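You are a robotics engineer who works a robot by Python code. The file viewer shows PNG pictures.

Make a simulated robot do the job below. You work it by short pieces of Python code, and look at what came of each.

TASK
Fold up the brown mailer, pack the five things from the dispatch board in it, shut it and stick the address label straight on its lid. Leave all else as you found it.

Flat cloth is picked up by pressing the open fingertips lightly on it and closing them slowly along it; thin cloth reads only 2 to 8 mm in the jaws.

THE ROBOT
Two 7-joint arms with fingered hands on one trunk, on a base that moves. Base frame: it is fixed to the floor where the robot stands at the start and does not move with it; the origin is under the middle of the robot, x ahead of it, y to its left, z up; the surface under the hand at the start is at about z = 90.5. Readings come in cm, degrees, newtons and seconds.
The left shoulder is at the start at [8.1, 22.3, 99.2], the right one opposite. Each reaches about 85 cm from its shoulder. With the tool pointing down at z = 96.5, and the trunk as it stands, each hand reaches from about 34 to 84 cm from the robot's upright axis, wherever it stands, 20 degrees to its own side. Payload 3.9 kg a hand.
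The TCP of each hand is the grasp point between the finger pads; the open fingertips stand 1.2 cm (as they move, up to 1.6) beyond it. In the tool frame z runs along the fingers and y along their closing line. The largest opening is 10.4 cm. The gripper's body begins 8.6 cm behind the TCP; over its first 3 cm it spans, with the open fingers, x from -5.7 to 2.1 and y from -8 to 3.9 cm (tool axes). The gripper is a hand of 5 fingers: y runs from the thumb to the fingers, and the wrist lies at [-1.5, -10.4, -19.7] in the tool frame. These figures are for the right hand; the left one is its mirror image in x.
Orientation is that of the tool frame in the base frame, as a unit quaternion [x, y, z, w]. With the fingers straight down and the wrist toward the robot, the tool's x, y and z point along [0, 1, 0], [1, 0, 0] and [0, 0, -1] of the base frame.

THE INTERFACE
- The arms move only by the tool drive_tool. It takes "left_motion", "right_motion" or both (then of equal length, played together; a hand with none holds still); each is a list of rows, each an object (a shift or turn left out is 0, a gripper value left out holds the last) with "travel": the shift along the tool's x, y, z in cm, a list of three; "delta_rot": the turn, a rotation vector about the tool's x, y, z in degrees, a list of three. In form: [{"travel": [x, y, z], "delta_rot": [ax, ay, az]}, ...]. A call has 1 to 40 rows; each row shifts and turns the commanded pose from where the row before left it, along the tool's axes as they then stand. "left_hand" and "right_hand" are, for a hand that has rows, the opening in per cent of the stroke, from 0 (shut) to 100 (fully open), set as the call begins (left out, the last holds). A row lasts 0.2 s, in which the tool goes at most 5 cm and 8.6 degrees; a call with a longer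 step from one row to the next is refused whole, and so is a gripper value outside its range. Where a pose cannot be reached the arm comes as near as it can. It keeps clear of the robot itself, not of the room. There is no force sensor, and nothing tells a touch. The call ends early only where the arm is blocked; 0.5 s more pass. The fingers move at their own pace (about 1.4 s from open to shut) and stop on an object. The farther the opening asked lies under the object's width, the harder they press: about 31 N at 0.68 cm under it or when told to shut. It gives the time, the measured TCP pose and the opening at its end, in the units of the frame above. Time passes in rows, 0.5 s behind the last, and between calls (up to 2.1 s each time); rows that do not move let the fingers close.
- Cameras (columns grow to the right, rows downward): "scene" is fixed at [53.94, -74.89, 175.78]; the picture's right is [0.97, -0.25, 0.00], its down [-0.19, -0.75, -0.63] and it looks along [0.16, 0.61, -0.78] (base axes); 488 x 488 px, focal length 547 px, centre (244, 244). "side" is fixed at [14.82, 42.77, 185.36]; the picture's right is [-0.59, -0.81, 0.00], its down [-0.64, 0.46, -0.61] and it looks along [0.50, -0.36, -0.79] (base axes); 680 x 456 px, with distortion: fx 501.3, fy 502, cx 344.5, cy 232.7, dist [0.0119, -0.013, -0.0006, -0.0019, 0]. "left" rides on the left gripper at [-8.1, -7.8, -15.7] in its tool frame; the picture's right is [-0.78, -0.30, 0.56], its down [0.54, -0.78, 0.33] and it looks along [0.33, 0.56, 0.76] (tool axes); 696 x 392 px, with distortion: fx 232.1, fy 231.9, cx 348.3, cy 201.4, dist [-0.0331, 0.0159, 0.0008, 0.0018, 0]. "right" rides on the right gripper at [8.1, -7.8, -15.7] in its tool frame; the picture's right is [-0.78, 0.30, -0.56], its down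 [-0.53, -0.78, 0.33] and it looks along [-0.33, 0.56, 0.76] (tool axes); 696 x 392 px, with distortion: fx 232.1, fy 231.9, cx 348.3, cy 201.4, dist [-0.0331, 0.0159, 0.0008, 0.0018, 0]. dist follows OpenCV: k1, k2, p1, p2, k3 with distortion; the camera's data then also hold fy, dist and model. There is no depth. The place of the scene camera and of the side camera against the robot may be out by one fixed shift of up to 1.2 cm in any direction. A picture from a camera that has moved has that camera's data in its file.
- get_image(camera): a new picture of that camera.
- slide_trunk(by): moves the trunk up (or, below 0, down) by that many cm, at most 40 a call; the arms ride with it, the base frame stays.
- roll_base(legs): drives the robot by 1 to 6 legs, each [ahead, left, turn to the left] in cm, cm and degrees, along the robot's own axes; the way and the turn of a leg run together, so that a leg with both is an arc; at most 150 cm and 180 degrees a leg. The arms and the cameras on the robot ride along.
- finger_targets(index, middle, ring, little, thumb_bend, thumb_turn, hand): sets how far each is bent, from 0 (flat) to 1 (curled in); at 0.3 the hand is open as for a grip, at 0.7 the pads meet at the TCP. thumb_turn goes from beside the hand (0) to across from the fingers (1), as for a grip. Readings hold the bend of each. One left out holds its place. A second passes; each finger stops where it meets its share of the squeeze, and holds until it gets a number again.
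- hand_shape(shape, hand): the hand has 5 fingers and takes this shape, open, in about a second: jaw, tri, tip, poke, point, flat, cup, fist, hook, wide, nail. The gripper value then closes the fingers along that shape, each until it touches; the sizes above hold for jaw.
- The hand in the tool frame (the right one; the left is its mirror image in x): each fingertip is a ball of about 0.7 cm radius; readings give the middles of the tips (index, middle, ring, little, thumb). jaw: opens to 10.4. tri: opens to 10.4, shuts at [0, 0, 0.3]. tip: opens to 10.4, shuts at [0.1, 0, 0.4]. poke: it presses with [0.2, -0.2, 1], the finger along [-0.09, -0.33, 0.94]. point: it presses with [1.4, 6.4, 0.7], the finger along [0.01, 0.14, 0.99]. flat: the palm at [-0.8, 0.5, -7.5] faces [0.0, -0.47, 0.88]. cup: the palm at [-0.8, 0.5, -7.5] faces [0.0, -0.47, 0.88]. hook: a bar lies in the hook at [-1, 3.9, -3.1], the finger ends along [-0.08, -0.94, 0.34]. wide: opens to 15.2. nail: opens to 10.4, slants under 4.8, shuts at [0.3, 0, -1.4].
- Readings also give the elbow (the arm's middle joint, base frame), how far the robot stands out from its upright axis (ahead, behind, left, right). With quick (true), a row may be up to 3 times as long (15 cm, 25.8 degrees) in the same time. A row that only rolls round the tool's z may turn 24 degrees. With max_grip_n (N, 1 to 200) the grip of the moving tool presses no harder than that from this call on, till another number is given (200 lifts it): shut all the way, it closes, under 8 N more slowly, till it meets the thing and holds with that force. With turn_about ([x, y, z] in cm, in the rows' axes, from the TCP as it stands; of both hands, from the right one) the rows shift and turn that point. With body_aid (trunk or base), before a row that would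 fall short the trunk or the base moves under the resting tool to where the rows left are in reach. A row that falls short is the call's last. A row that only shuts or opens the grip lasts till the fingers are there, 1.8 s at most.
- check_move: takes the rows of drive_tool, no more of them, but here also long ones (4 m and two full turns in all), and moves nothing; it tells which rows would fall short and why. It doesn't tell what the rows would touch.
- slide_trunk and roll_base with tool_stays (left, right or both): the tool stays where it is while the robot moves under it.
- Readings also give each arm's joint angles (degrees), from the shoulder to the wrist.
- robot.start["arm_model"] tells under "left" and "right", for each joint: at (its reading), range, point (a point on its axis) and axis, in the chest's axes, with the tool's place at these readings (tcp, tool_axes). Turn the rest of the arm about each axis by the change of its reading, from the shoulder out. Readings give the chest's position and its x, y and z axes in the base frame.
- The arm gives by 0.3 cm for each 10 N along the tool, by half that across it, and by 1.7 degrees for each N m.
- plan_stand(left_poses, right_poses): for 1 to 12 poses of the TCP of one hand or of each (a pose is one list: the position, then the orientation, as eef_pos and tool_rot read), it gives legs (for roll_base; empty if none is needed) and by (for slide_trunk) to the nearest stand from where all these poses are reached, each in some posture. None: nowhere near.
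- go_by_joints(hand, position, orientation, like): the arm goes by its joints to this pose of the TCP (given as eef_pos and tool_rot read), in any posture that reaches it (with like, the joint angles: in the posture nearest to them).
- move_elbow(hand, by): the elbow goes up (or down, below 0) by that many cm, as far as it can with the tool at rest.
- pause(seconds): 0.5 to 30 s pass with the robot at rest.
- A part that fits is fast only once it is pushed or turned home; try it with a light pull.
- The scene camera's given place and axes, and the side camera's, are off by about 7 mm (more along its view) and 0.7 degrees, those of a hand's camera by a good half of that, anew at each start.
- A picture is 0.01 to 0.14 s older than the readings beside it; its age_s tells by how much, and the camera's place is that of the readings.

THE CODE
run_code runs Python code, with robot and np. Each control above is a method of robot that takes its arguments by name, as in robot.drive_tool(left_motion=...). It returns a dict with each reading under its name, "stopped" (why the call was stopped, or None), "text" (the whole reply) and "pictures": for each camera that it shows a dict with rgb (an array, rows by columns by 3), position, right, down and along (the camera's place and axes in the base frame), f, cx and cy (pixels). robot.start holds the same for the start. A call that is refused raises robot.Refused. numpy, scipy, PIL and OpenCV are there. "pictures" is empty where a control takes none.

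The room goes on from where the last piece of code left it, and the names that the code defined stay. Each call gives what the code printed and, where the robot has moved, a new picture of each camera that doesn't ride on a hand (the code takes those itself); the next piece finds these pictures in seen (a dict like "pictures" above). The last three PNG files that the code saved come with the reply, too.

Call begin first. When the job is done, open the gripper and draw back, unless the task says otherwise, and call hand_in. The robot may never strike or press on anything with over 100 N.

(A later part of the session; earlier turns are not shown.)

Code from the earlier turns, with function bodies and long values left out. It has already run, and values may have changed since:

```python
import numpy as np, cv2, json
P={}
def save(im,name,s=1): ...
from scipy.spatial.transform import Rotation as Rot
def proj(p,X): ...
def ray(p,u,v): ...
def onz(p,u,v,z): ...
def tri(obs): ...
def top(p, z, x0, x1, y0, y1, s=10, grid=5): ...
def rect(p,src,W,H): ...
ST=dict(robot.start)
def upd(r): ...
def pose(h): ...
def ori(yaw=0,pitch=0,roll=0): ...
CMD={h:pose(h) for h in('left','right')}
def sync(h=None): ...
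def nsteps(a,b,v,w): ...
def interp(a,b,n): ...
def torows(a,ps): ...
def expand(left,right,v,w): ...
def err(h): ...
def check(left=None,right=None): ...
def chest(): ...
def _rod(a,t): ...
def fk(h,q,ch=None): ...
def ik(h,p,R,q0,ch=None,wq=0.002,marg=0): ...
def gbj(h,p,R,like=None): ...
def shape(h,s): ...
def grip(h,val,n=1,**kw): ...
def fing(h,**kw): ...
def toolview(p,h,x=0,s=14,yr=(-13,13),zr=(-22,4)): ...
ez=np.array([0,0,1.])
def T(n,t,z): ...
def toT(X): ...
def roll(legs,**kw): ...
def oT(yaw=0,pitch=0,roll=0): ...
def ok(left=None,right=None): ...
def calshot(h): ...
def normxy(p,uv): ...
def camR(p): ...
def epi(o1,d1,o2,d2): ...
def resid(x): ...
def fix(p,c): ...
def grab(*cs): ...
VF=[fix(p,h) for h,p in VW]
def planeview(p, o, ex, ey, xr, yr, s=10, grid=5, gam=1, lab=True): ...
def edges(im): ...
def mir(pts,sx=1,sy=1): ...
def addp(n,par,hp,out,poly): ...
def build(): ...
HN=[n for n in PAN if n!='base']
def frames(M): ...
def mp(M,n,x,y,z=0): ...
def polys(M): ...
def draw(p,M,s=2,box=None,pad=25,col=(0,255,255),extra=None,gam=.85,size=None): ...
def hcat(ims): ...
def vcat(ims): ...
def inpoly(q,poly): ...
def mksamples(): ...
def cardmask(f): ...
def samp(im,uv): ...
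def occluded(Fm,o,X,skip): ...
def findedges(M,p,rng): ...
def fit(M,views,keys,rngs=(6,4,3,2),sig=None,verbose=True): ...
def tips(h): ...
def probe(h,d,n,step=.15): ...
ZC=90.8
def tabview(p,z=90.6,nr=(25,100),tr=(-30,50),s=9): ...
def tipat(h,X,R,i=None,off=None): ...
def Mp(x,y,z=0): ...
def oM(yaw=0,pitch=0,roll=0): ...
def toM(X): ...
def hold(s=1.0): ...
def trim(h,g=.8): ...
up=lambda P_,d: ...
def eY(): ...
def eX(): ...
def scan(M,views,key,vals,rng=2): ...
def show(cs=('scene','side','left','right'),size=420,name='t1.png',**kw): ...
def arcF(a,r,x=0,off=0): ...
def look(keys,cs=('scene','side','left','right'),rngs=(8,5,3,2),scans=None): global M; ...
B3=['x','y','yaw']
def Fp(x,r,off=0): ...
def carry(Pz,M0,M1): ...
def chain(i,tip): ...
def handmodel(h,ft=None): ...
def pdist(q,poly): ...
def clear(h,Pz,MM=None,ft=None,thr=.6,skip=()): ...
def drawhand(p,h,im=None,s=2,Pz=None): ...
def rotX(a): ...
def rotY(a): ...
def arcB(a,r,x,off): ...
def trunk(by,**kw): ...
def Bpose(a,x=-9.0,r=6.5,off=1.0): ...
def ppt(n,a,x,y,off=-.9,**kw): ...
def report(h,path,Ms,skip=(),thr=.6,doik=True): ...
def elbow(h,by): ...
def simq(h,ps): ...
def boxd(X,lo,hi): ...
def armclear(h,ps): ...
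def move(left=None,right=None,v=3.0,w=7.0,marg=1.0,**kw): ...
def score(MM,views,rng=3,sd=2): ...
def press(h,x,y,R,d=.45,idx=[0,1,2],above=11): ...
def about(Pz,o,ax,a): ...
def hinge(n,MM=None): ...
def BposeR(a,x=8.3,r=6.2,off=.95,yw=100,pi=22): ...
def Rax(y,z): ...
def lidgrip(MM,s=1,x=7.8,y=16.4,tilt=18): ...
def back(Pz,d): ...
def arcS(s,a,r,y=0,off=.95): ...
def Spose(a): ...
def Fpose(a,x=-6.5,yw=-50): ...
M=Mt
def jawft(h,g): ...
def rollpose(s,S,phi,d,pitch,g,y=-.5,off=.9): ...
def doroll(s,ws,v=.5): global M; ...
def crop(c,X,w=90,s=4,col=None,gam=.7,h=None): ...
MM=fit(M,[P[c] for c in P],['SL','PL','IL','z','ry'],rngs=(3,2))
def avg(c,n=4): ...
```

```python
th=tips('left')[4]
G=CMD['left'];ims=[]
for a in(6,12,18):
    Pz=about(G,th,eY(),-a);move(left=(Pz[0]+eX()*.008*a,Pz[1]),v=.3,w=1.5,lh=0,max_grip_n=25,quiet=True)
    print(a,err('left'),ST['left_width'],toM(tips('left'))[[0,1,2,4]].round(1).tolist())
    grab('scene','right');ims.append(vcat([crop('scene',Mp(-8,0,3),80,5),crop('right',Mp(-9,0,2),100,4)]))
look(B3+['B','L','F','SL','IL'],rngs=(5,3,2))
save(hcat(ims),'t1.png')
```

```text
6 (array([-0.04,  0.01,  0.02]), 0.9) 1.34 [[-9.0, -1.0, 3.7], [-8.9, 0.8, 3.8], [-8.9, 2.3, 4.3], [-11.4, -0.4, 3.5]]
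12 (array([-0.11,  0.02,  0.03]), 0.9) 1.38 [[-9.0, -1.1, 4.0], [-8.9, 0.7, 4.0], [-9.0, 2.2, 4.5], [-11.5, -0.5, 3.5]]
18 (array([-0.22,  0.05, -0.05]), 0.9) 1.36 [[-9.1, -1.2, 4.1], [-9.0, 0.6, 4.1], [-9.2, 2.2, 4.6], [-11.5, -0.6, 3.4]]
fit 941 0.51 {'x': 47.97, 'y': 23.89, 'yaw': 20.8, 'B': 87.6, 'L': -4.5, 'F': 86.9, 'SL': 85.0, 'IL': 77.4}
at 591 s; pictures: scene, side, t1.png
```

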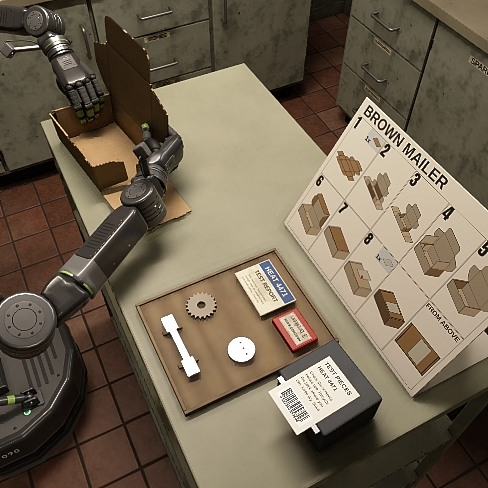

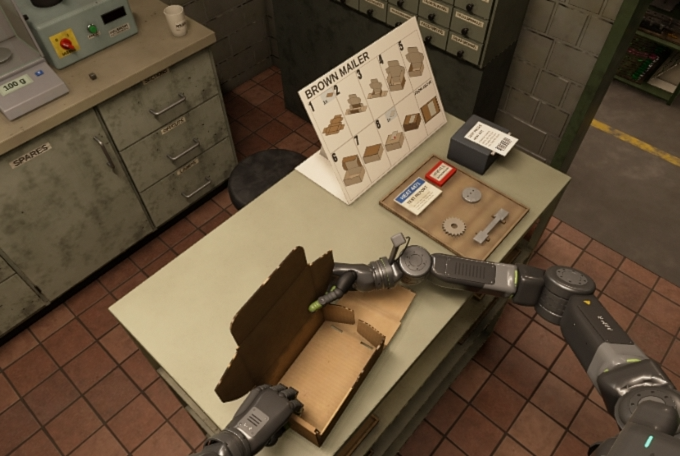

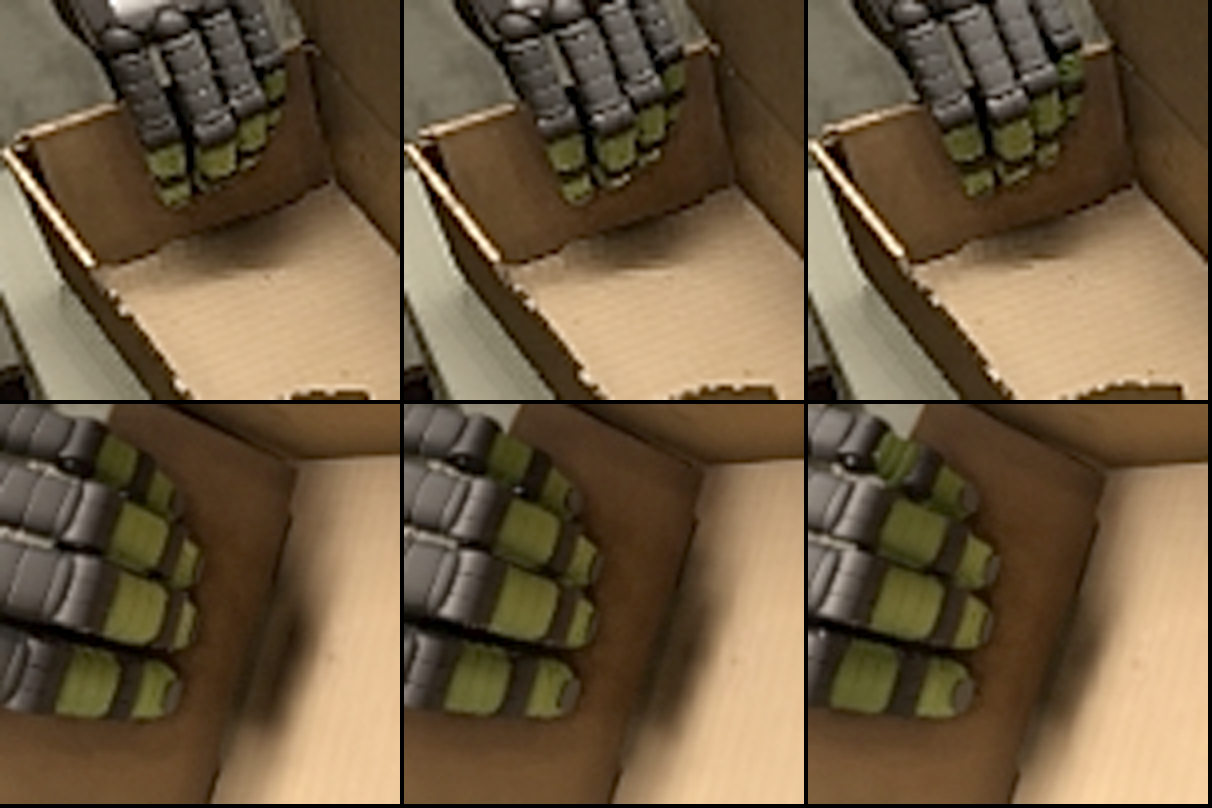

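```python
avg('right');avg('scene');avg('side')
def floorview(c,xr=(-13,0),yr=(-8,8),s=35,z=0,grid=1): return planeview(P[c],Mp(0,0,z),eX(),eY(),xr,yr,s,grid,gam=.6)
save(hcat([floorview('right',grid=2),floorview('scene',grid=2),floorview('side',xr=(0,13),grid=2)]),'t1.png')
```

```text
at 591 s; pictures: t1.png
```

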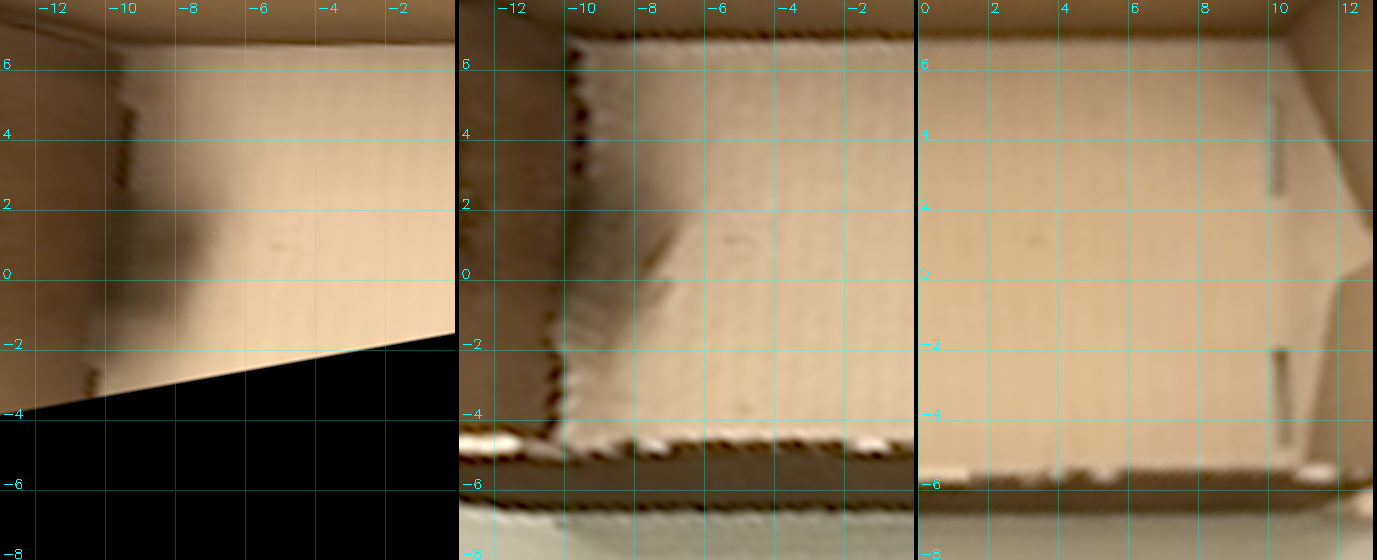

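```python
grab('left')
MM=fit(M,[P[c] for c in P],B3+['z','rx','ry','B','L','F','SL','PL','IL','SR','FR','BR'],rngs=(5,3,2),sig={'z':1,'rx':5,'ry':5})
M0=M;M=MM
print([toM(mp(MM,'IL',x,0)).round(2) for x in(-18.7,-25.8)],[(mp(MM,'base',x,y)[2]-ZC).round(2) for x,y in((-10.7,-6.9),(-10.7,6.9),(10.7,6.9),(10.7,-6.9))])
save(vcat([hcat([floorview('right',grid=2),floorview('scene',grid=2)]),hcat([draw(P['left'],M,1.5,box=(350,50,696,392)),draw(P['scene'],M,4,box=(35,70,165,200))])]),'t1.png')
```

```text
fit 960 0.46 {'x': 47.94, 'y': 23.78, 'yaw': 21.0, 'z': 91.03, 'rx': -3.8, 'ry': -0.2, 'B': 89.5, 'L': -1.8, 'F': 83.3, 'SL': 85.9, 'PL': 92.0, 'IL': 77.1, 'SR': 1.2, 'FR': 84.5, 'BR': 69.9}
[array([-10.62,  -0.  ,   7.4 ]), array([-8.8 ,  0.  ,  0.54])] [np.float64(0.65), np.float64(-0.26), np.float64(-0.18), np.float64(0.73)]
at 591 s; pictures: t1.png
```

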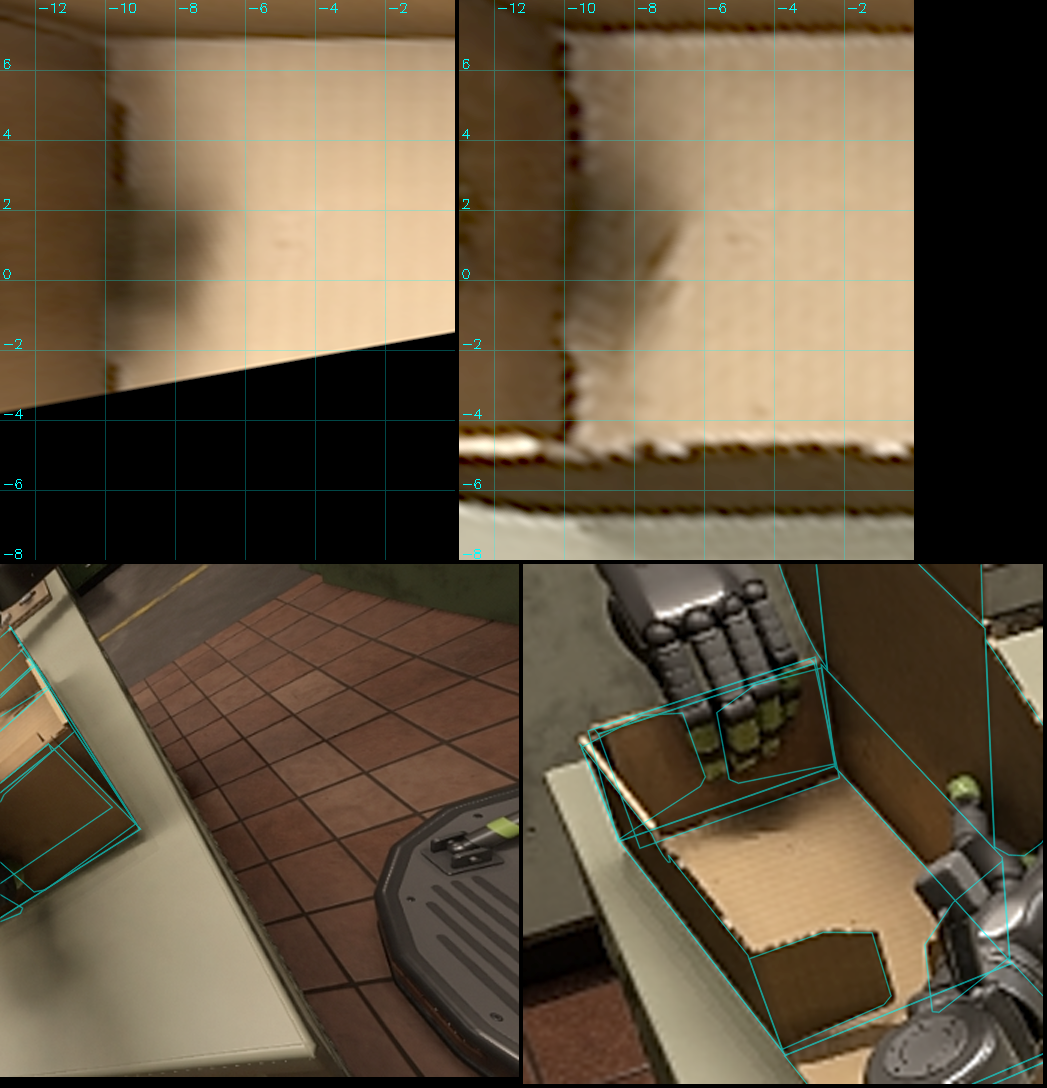

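```python
M['rx']=M['ry']=0;M['z']=ZC
th=tips('left')[4];Pz=about(CMD['left'],th,eY(),12)
move(left=up(Pz,-.45),v=.3,w=1.5,quiet=True)
for g in(16,22,30,45):
    grip('left',g,3)
print(toM(tips('left'))[[0,1,2,4]].round(1).tolist())
look(B3+['B','L','F','SL','IL'],rngs=(6,4,3,2))
save(hcat([crop('scene',Mp(-8,0,3),90,4.5),crop('right',Mp(-9,0,2),110,3.7),floorview('right',grid=2,s=25)]),'t1.png')
```

```text
[[-7.1, -0.7, 3.4], [-7.0, 0.9, 3.4], [-7.1, 2.7, 3.9], [-13.3, 0.0, 2.5]]
fit 943 0.48 {'x': 48.04, 'y': 24.08, 'yaw': 19.7, 'B': 85.9, 'L': -1.2, 'F': 82.3, 'SL': 86.5, 'IL': 78.2}
at 599 s; pictures: scene, side, t1.png
```

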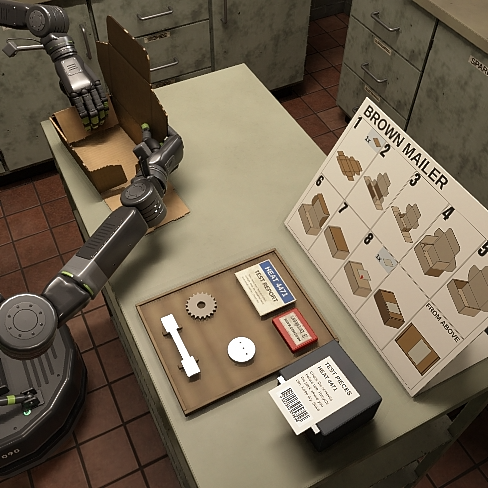

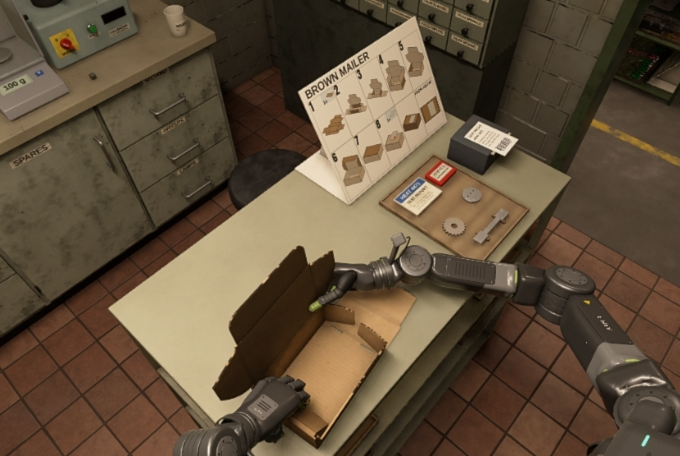

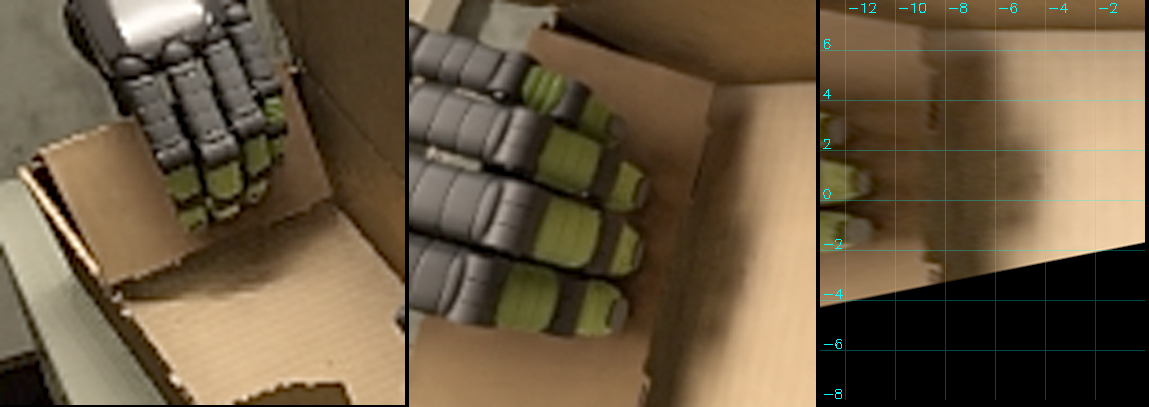

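```python
R=oM(-90,0)
Pz=(Mp(-10.2,-.9,1.65),R)
print(clear('left',Pz,dict(M,SL=90,PL=90,IL=90),jawft('left',9),thr=.6))
move(left=Pz,v=.3,w=1.5,lh=40)
print(toM(tips('left'))[[0,1,2,4]].round(1).tolist())
ims=[]
for g,F_ in((25,8),(0,10),(0,20),(0,40)):
    grip('left',g,4,max_grip_n=F_)
    print(g,F_,err('left'),ST['left_width'],toM(tips('left'))[[0,1,2,4]].round(1).tolist())
    grab('scene','right');ims.append(vcat([crop('scene',Mp(-8,0,3),80,5),crop('right',Mp(-9,0,2),100,4)]))
save(hcat(ims[1:]),'t1.png')
```

```text
{'base': ('mid2', 0.6), 'FL': ('thumb2', -0.8), 'SL': ('thumb2', -0.2), 'IL': ('idx2', 0.2)}
left [43.7  33.05 92.5 ] err [-0.06 -0.33  0.05] 0.2 w 4.33 q [ 95  40 -90  96 110 -58 -33]
[[-7.0, -1.6, 1.3], [-7.1, 0.0, 1.4], [-6.9, 1.8, 1.7], [-12.7, -1.1, 1.5]]
25 8 (array([-0.15, -0.08, -0.01]), 0.2) 2.55 [[-8.3, -1.6, 1.4], [-8.1, 0.0, 1.3], [-8.0, 1.8, 1.6], [-11.7, -1.1, 1.5]]
0 10 (array([-0.17, -0.02, -0.15]), 0.3) 2.02 [[-8.7, -1.7, 1.2], [-8.6, -0.0, 1.2], [-8.1, 1.8, 1.7], [-11.3, -1.2, 1.3]]
0 20 (array([-0.22, -0.01, -0.19]), 0.4) 1.37 [[-9.0, -1.7, 1.2], [-9.0, 0.0, 1.3], [-8.6, 1.6, 1.4], [-11.0, -1.3, 1.4]]
0 40 (array([-0.25,  0.13, -0.16]), 0.5) 0.95 [[-9.3, -1.7, 1.2], [-9.1, 0.0, 1.3], [-9.3, 1.6, 1.6], [-11.1, -1.2, 1.4]]
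at 608 s; pictures: scene, side, t1.png
```

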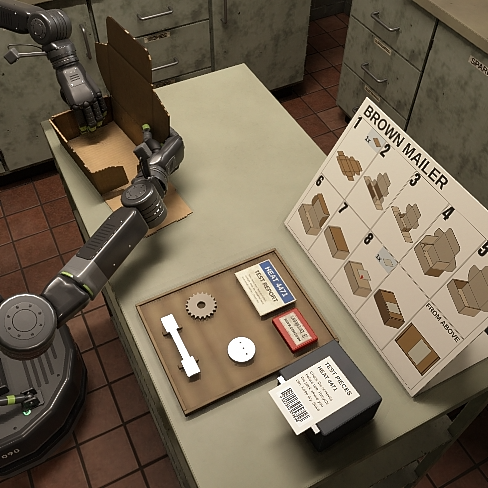

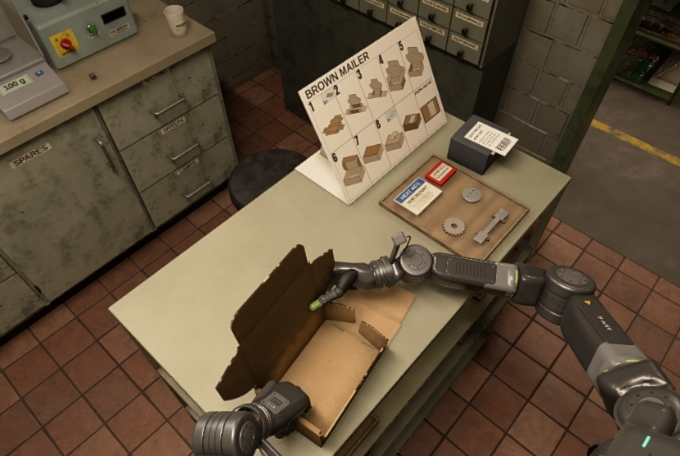

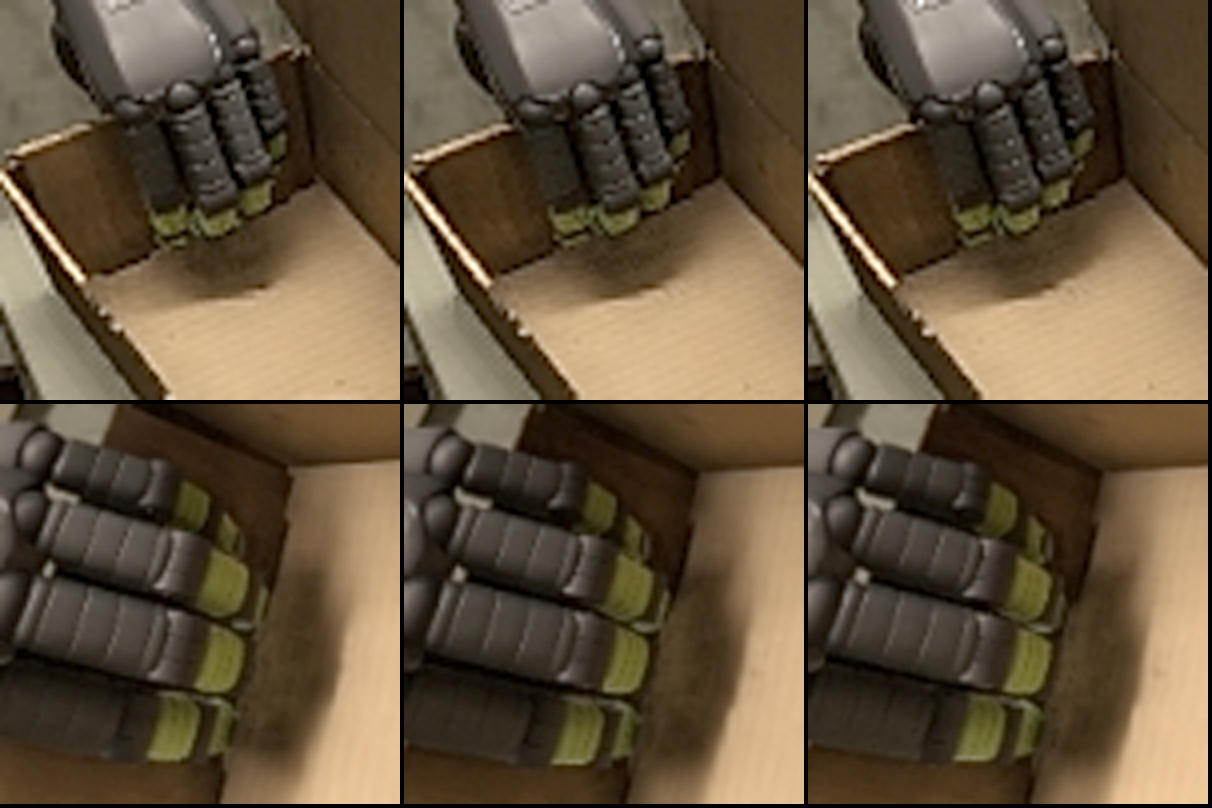

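```python
grip('left',0,5)
for c in('right','scene','side','left'):avg(c,3)
MM=fit(M,[P[c] for c in P],B3+['z','rx','ry','B','L','F','SL','SR','FR','BR'],rngs=(5,3,2),sig={'z':1,'rx':5,'ry':5})
M=MM;M.update(PL=90,IL=90)
print(ST['left_width'],toM(tips('left'))[[0,1,2,4]].round(2).tolist())
save(vcat([hcat([floorview('right',grid=2),floorview('scene',grid=2)]),hcat([draw(P['left'],M,2.5,box=(350,150,560,392),gam=.6),draw(P['scene'],M,5,box=(35,80,155,200))])]),'t1.png')
```

```text
fit 928 0.4 {'x': 48.16, 'y': 23.59, 'yaw': 20.6, 'z': 90.43, 'rx': -0.0, 'ry': -0.4, 'B': 86.2, 'L': -2.8, 'F': 83.6, 'SL': 84.6, 'SR': 1.1, 'FR': 82.2, 'BR': 68.4}
0.94 [[-9.78, -1.45, 1.67], [-9.62, 0.25, 1.72], [-9.7, 1.77, 2.0], [-11.61, -0.92, 1.86]]
at 609 s; pictures: scene, side, t1.png
```

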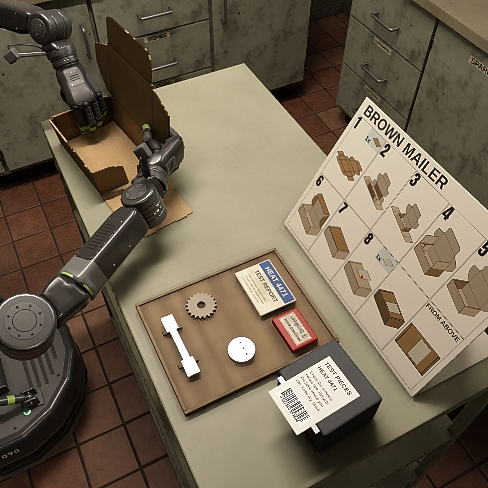

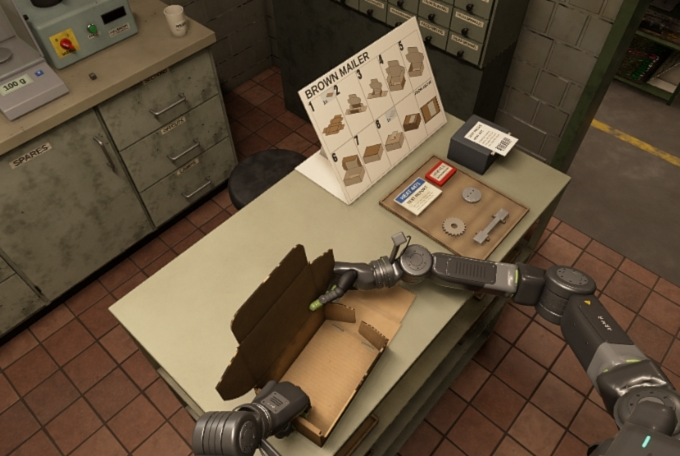

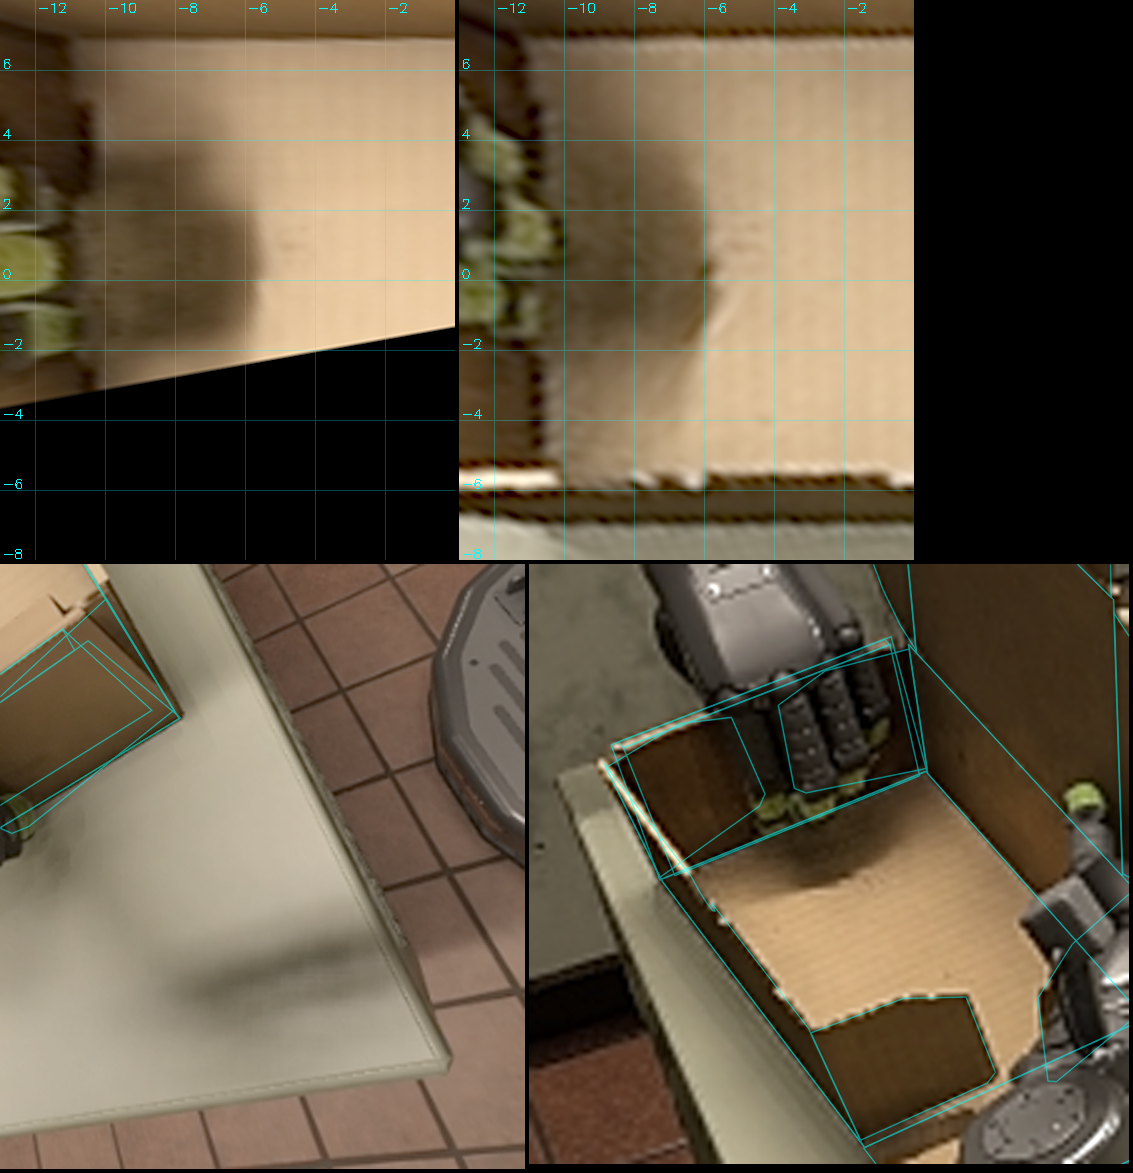

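```python
M['rx']=M['ry']=0;M['z']=ZC
for g in(14,20,30,45):
    grip('left',g,3)
move(left=up(CMD['left'],1.5),v=.5,quiet=True)
for c in('right','scene','side','left'):avg(c,2)
M=fit(M,[P[c] for c in P],B3+['B','L','F','SL','IL'],rngs=(6,4,3,2))
save(hcat([crop('scene',Mp(-8,0,3),90,5),crop('right',Mp(-9,0,2),110,4.1),floorview('right',grid=2,s=28)]),'t1.png')
```

```text
fit 980 0.48 {'x': 48.01, 'y': 23.6, 'yaw': 20.9, 'B': 86.3, 'L': -4.6, 'F': 83.1, 'SL': 87.1, 'IL': 69.9}
at 616 s; pictures: scene, side, t1.png
```

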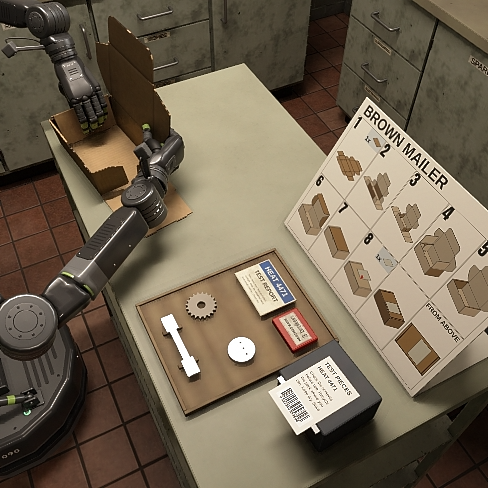

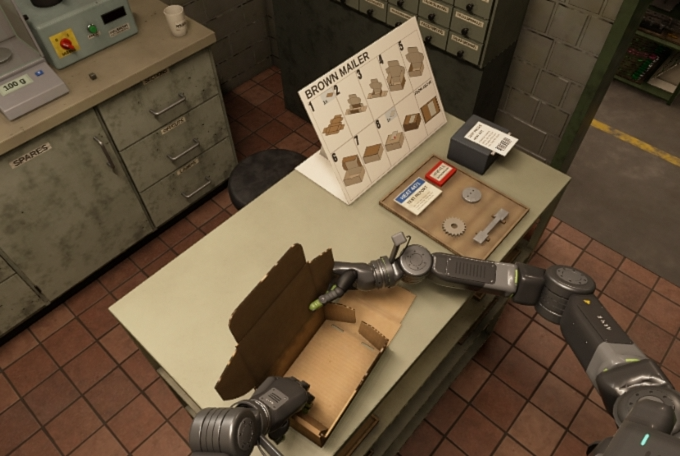

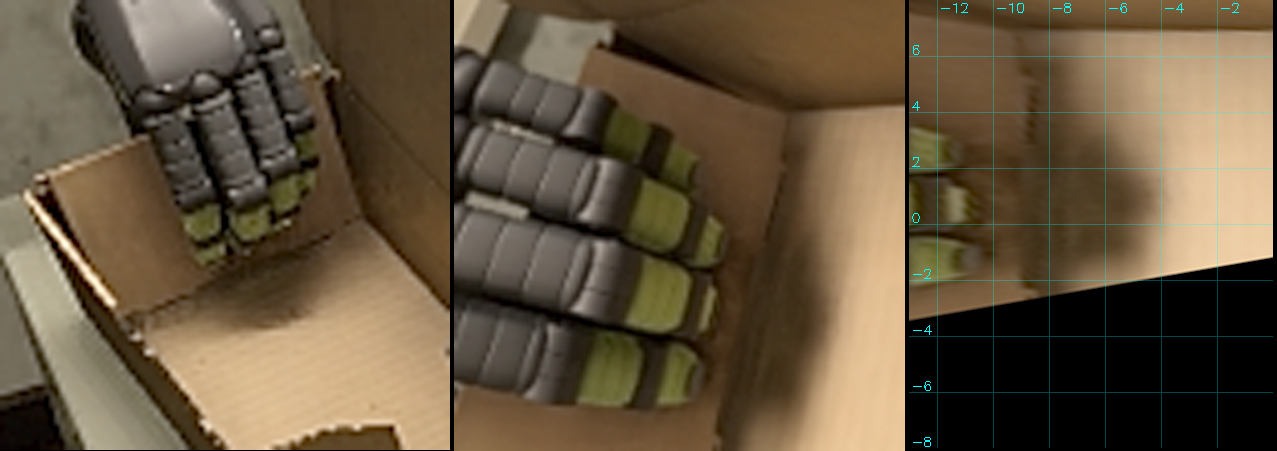

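```python
R=oM(-90,4)
Pz=(Mp(-10.4,-.5,1.75),R)
move(left=Pz,v=.3,w=1.5,lh=40,quiet=True)
ims=[]
def snap(tag):
    print(tag,err('left'),ST['left_width'],toM(tips('left'))[[0,1,2,4]].round(1).tolist())
    avg('right',2);ims.append(floorview('right',xr=(-13,-3),yr=(-4,8),s=36,grid=2))
grip('left',20,3,max_grip_n=8);grip('left',0,4,max_grip_n=15);grip('left',0,5,max_grip_n=60);snap('sq')
th=tips('left')[4]
move(left=up(about(CMD['left'],th,eY(),6),-.25),v=.2,w=1.5,quiet=True);snap('d1')
move(left=up(about(CMD['left'],th,eY(),6),-.25),v=.2,w=1.5,quiet=True);snap('d2')
hold(1.5);snap('d3')
save(hcat(ims),'t1.png')
```

```text
sq (array([-0.16,  0.05,  0.01]), 0.5) 0.77 [[-9.6, -1.6, 1.5], [-9.6, 0.3, 1.6], [-9.5, 2.0, 1.8], [-11.4, -0.8, 1.5]]
d1 (array([-0.3 ,  0.  ,  0.38]), 0.5) 0.77 [[-9.6, -1.5, 1.5], [-9.6, 0.2, 1.6], [-9.6, 1.9, 1.8], [-11.4, -1.0, 1.6]]
d2 (array([-0.34, -0.07,  0.69]), 0.5) 0.7 [[-9.7, -1.4, 1.3], [-9.6, 0.2, 1.4], [-9.6, 1.8, 1.7], [-11.5, -1.0, 1.7]]
d3 (array([-0.12, -0.19,  0.74]), 0.5) 0.73 [[-9.5, -1.2, 1.3], [-9.4, 0.4, 1.5], [-9.4, 2.0, 1.8], [-11.3, -0.8, 1.7]]
at 626 s; pictures: scene, side, t1.png
```

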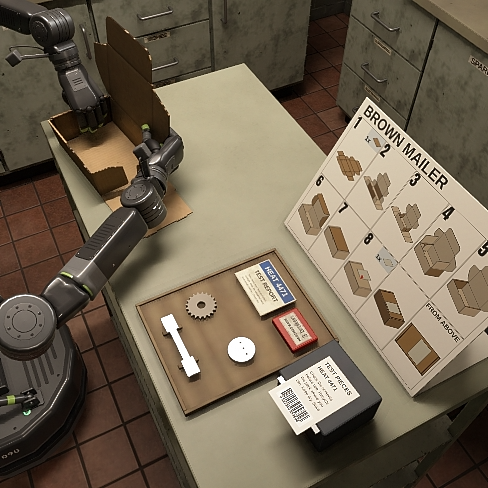

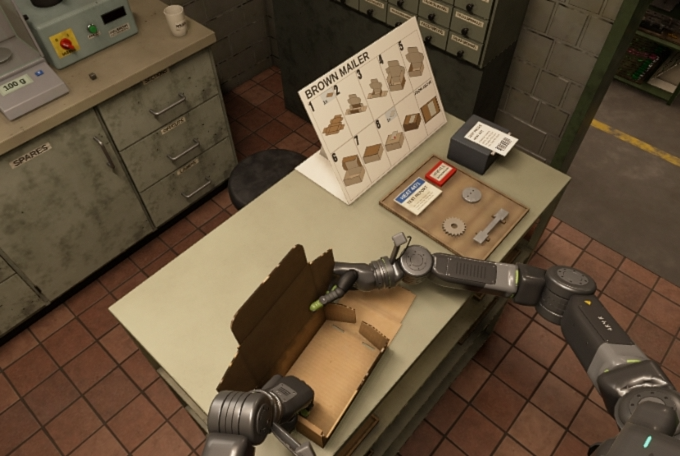

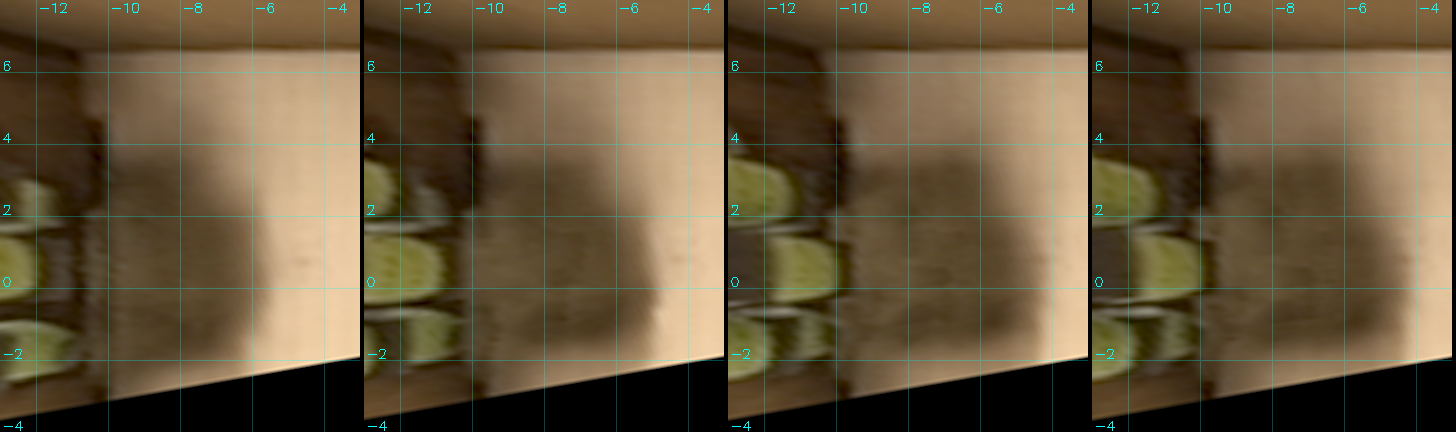

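```python
ims=[]
grip('left',0,3,max_grip_n=12);snap('12N')
move(left=up(CMD['left'],.6),lh=13,v=.3,quiet=True);snap('13')
grip('left',22,3);snap('22')
grip('left',40,3);snap('40')
save(hcat(ims),'t1.png')
```

```text
12N (array([-0.22,  0.  ,  0.66]), 0.2) 0.85 [[-9.6, -1.3, 1.3], [-9.5, 0.4, 1.2], [-9.5, 2.1, 1.6], [-11.5, -0.8, 1.7]]
13 (array([-0.13, -0.09, -0.08]), 0.4) 1.39 [[-9.2, -1.2, 0.9], [-9.3, 0.4, 1.1], [-9.2, 2.1, 1.4], [-11.7, -0.7, 1.5]]
22 (array([-0.14, -0.1 , -0.03]), 0.4) 2.4 [[-8.5, -1.3, 1.0], [-8.5, 0.4, 0.9], [-8.5, 2.1, 1.3], [-12.4, -0.7, 1.6]]
40 (array([-0.15, -0.1 , -0.05]), 0.4) 4.19 [[-7.7, -1.2, 0.8], [-7.6, 0.4, 0.8], [-7.6, 2.1, 1.1], [-13.3, -0.6, 1.7]]
at 630 s; pictures: scene, side, t1.png
```

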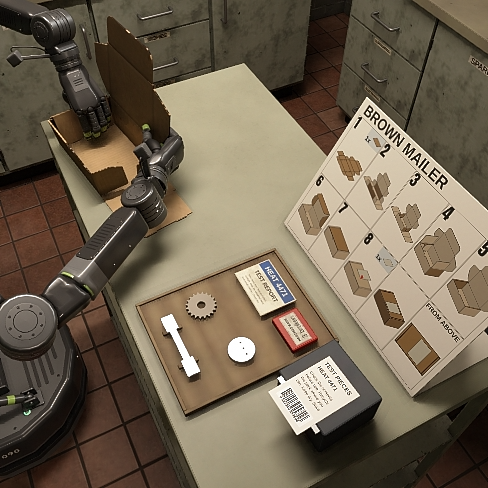

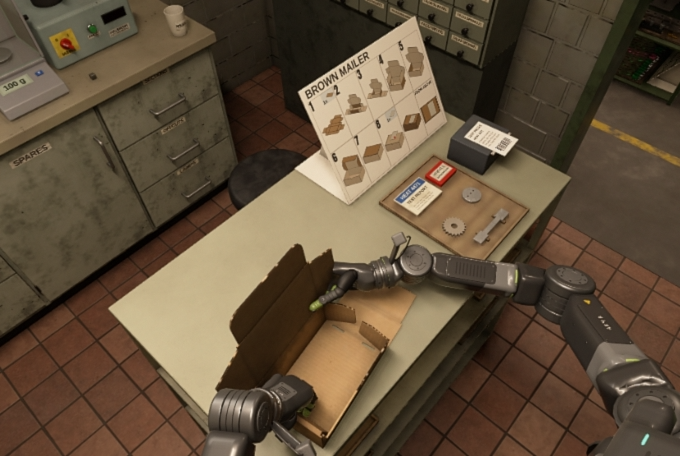

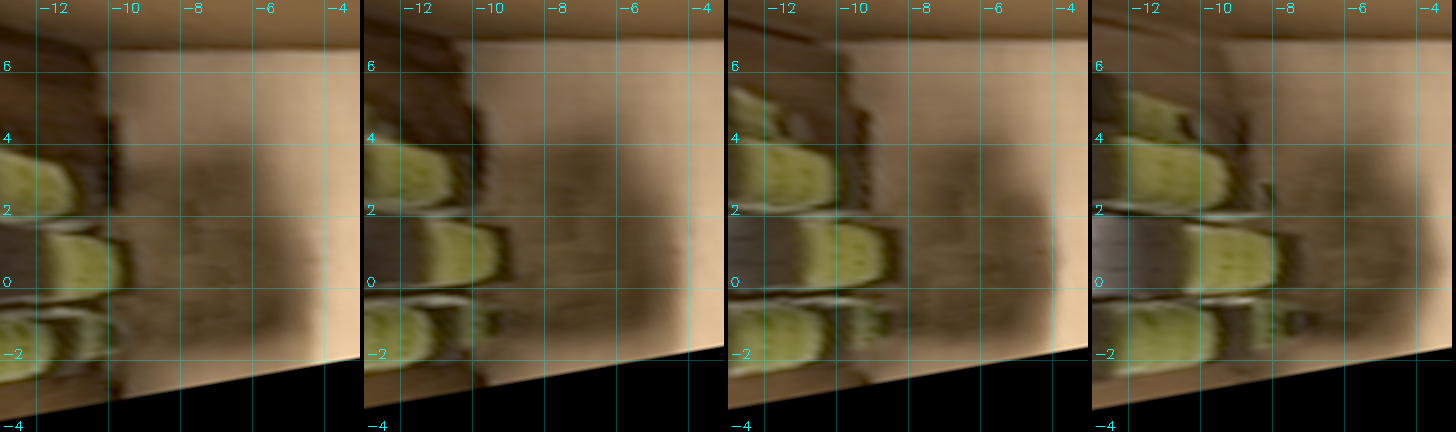

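```python
Mf=dict(x=66.9,y=25.13,z=90.85,yaw=44.1,**{n:0. for n in HN})
def cropv(p,X,w,s,gam=.8):
    u=proj(p,np.array(X));H,W=p['rgb'].shape[:2]
    x0=int(np.clip(u[0]-w/2,0,W-w));y0=int(np.clip(u[1]-w/2,0,H-w))
    return draw(p,M,s,box=(x0,y0,x0+w,y0+w),col=None,gam=gam)
ims=[]
for X in(mp(Mf,'IL',-26,-3.7),mp(Mf,'IR',26,-3.7)):
    c=[]
    for k,p in enumerate(VF[:20]):
        u=proj(p,X);d=np.linalg.norm(X-p['position']);z=(X-p['position'])@p['along']
        if z>5 and 15<u[0]<680 and 15<u[1]<377 and cardmask(p['rgb'][int(u[1])-6:int(u[1])+6,int(u[0])-6:int(u[0])+6].astype(float)).mean()>.15: c.append((z,k))
    c.sort();print([(round(a),b) for a,b in c])
    ims.append(hcat([cropv(VF[k],X,56,6) for _,k in c[:4]]))
save(vcat(ims),'t1.png')
```

```text
[(25, 1), (26, 11), (28, 3), (30, 5), (32, 13), (32, 10), (33, 0), (45, 12)]
[(30, 6), (30, 2), (33, 17), (36, 0), (37, 1), (38, 12), (41, 4), (43, 14), (46, 19), (47, 18), (48, 16), (50, 15), (51, 9), (53, 8), (55, 11), (58, 3), (61, 7)]
at 630 s; pictures: t1.png
```

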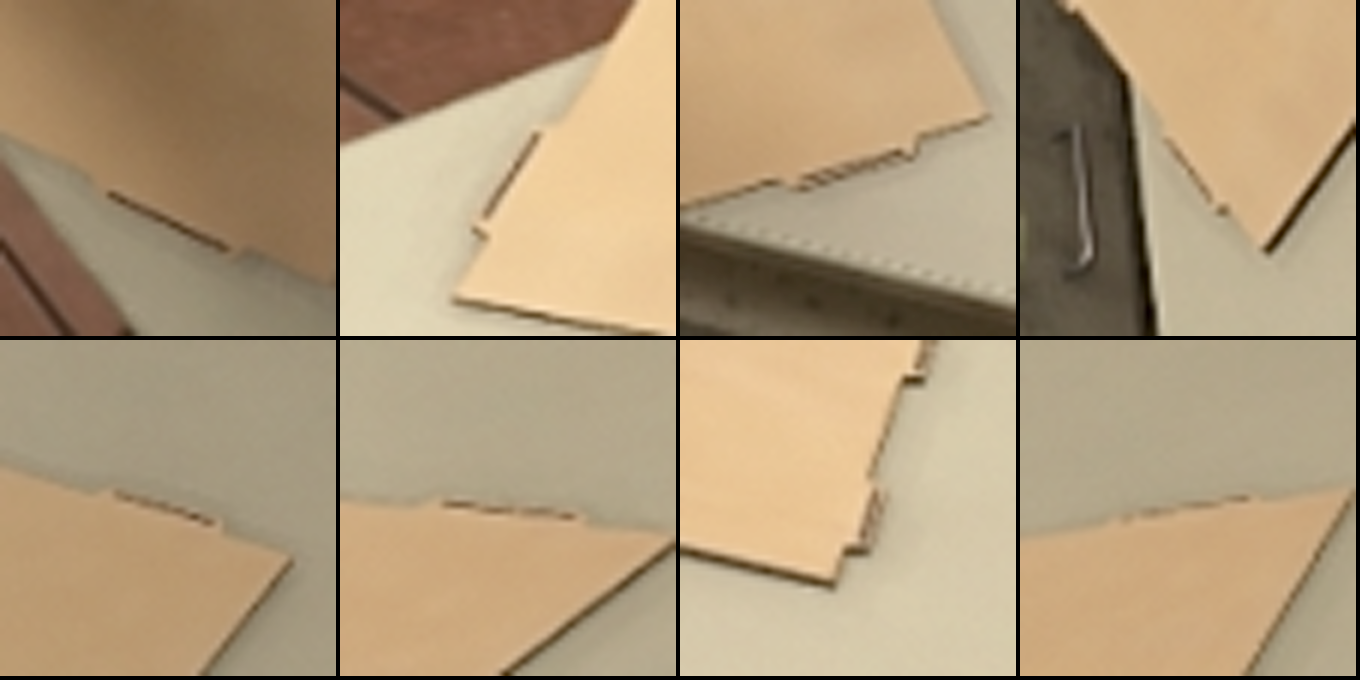

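```python
move(left=up(CMD['left'],.6),lh=60,v=.3,quiet=True)
move(left=[up(CMD['left'],3),(CMD['left'][0]+ez*8+eX()*1.5,oM(-90,5))],lh=80,v=.5,quiet=True)
move(left=up(CMD['left'],7),v=1.5,quiet=True)
M.update(PL=68,IL=68,SL=80)
look(B3+['B','L','F','SL','PL','IL'],scans={'SL':np.arange(60,92,4),'IL':np.arange(30,95,5)})
def campose(h,camX,target,upv=ez,ang=0):
    p=P[h];pp,R=pose(h);Rc=R.inv()*Rot.from_matrix(camR(p));oc=R.inv().apply(p['position']-pp)
    return Rc,oc
CAMT={h:campose(h,0,0) for h in('left','right')}
def atcam(h,camX,R): return (np.array(camX)-R.apply(CAMT[h][1]),R)
def pixat(h,Pz,X):
    p=dict(P[h]);p['position']=Pz[0]+Pz[1].apply(CAMT[h][1]);p['right'],p['down'],p['along']=(Pz[1]*CAMT[h][0]).as_matrix().T
    return proj(p,np.array(X)).round()
for yw,pi in((-75,30),(-85,35),(-70,20)):
    Pz=atcam('left',Mp(-10.5,-16,10),oM(yw,pi));q,e=ik('left',*Pz,ST['left_joint angles'])
    print(yw,pi,toM(Pz[0]).round(1),pixat('left',Pz,Mp(-10.5,-6.9,7)),pixat('left',Pz,Mp(-8,-6,1)),clear('left',Pz,thr=1.5),q.round(),round(e,1))
show(('scene','right'))
```

```text
fit 1154 0.5 {'x': 47.89, 'y': 23.5, 'yaw': 20.7, 'B': 85.8, 'L': -4.7, 'F': 83.8, 'SL': 84.9, 'PL': 74.8, 'IL': 60.7}
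-75 30 [ 1.1 -4.6  0.4] [168. 408.] [324. 380.] {'base': ('thumb1', -1.0), 'F': ('thumb0', -0.4), 'FL': ('flange', -0.7), 'SL': ('flange', -0.8), 'PL': ('flange', -1.3), 'IL': ('thumb1', -1.3), 'table': ('thumb2', -0.9)} [ 65.  38. -71. 112.  66. -31.   3.] 0.0
-85 35 [ 3.7 -6.7  1.7] [ 84. 551.] [308. 460.] {'base': ('thumb2', -0.6), 'F': ('thumb0', -1.3), 'FL': ('flange', -0.4), 'SL': ('flange', -0.8), 'PL': ('flange', -1.0), 'IL': ('flange', -1.0), 'table': ('thumb2', -0.8)} [ 78.  37. -86. 108.  95. -17. -21.] 0.0
-70 20 [-1.7 -4.2 -1.9] [183. 347.] [321. 320.] {'base': ('thumb1', -0.9), 'F': ('palm', -0.6), 'FL': ('flange', -1.0), 'SL': ('flange', -1.4), 'PL': ('flange', -1.5), 'IL': ('flange', -1.4), 'table': ('thumb1', -1.1)} [ 68.  39. -74. 114.  60. -40.  13.] 0.0
at 637 s; pictures: scene, side, t1.png
```

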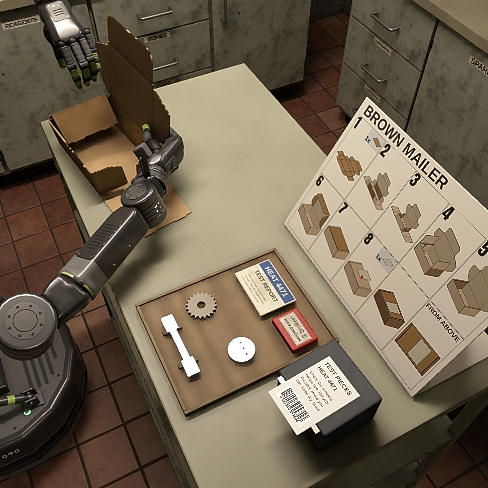

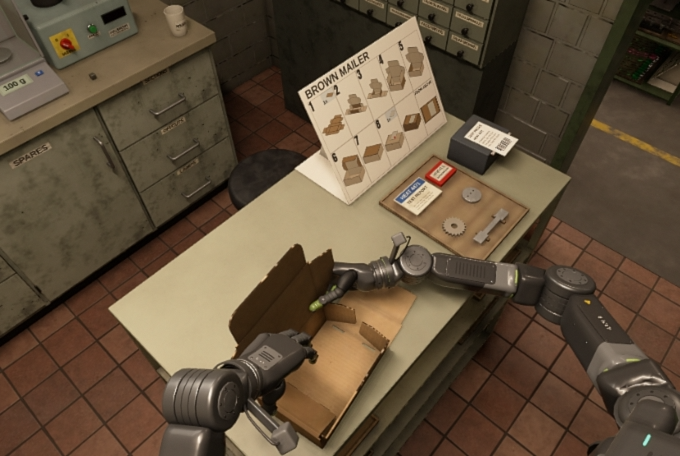

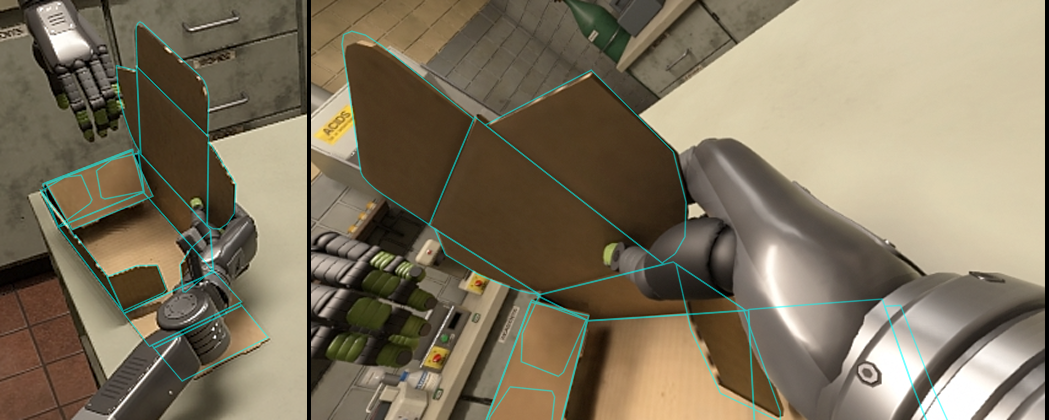

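```python
grip('left',0,2,max_grip_n=10)
for yw,pi,cz in((0,40,11),(-10,40,11),(10,45,10),(0,50,9),(-15,30,13)):
    Pz=atcam('left',Mp(-10.3,-15,cz),oM(yw,pi));q,e=ik('left',*Pz,ST['left_joint angles'])
    print(yw,pi,toM(Pz[0]).round(1),pixat('left',Pz,Mp(-10.5,-6.9,7)),pixat('left',Pz,Mp(-5,-6,3)),clear('left',Pz,thr=1.5),q.round(),round(e,1),ok(left=[(Mp(-22,-6,18),oM(-40,25)),Pz]))
```

```text
left hand would fall short: row 2 (row 2: joint 4 at its end (1 is at the shoulder); short by 11.4 cm and 31.0 degrees; another posture of the arm reaches the last pose; with body_aid the robot looks for a place from which the rows are in reach)
0 40 [-18.4   0.6   4. ] [443. 202.] [636. 195.] {} [ 61.  45. -76. 137. -12. -97.  82.] 0.0 False
-10 40 [-15.5   1.8   4. ] [410. 224.] [568. 210.] {} [ 55.  45. -68. 134. -10. -82.  75.] 0.0 True
left hand would fall short: row 2 (row 2: joint 4 at its end (1 is at the shoulder); short by 11.9 cm and 43.0 degrees; another posture of the arm reaches the last pose; with body_aid the robot looks for a place from which the rows are in reach)
10 45 [-21.   -0.5   4.4] [480. 177.] [796. 176.] {} [  60.   43.  -79.  137.  -22. -109.   83.] 0.0 False
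left hand would fall short: row 2 (row 2: joint 4 at its end (1 is at the shoulder); short by 11.8 cm and 35.0 degrees; another posture of the arm reaches the last pose; with body_aid the robot looks for a place from which the rows are in reach)
0 50 [-18.4   1.6   4.8] [436. 194.] [672. 196.] {} [ 58.  45. -79. 135. -26. -94.  84.] 0.0 False
-15 30 [-14.4   0.7   3.4] [401. 234.] [523. 205.] {'BL': ('idx1', 1.0), 'SL': ('idx1', 1.3), 'PL': ('idx1', 1.3)} [ 61.  46. -66. 134.   8. -81.  71.] 0.0 True
at 641 s; pictures: scene, side
```

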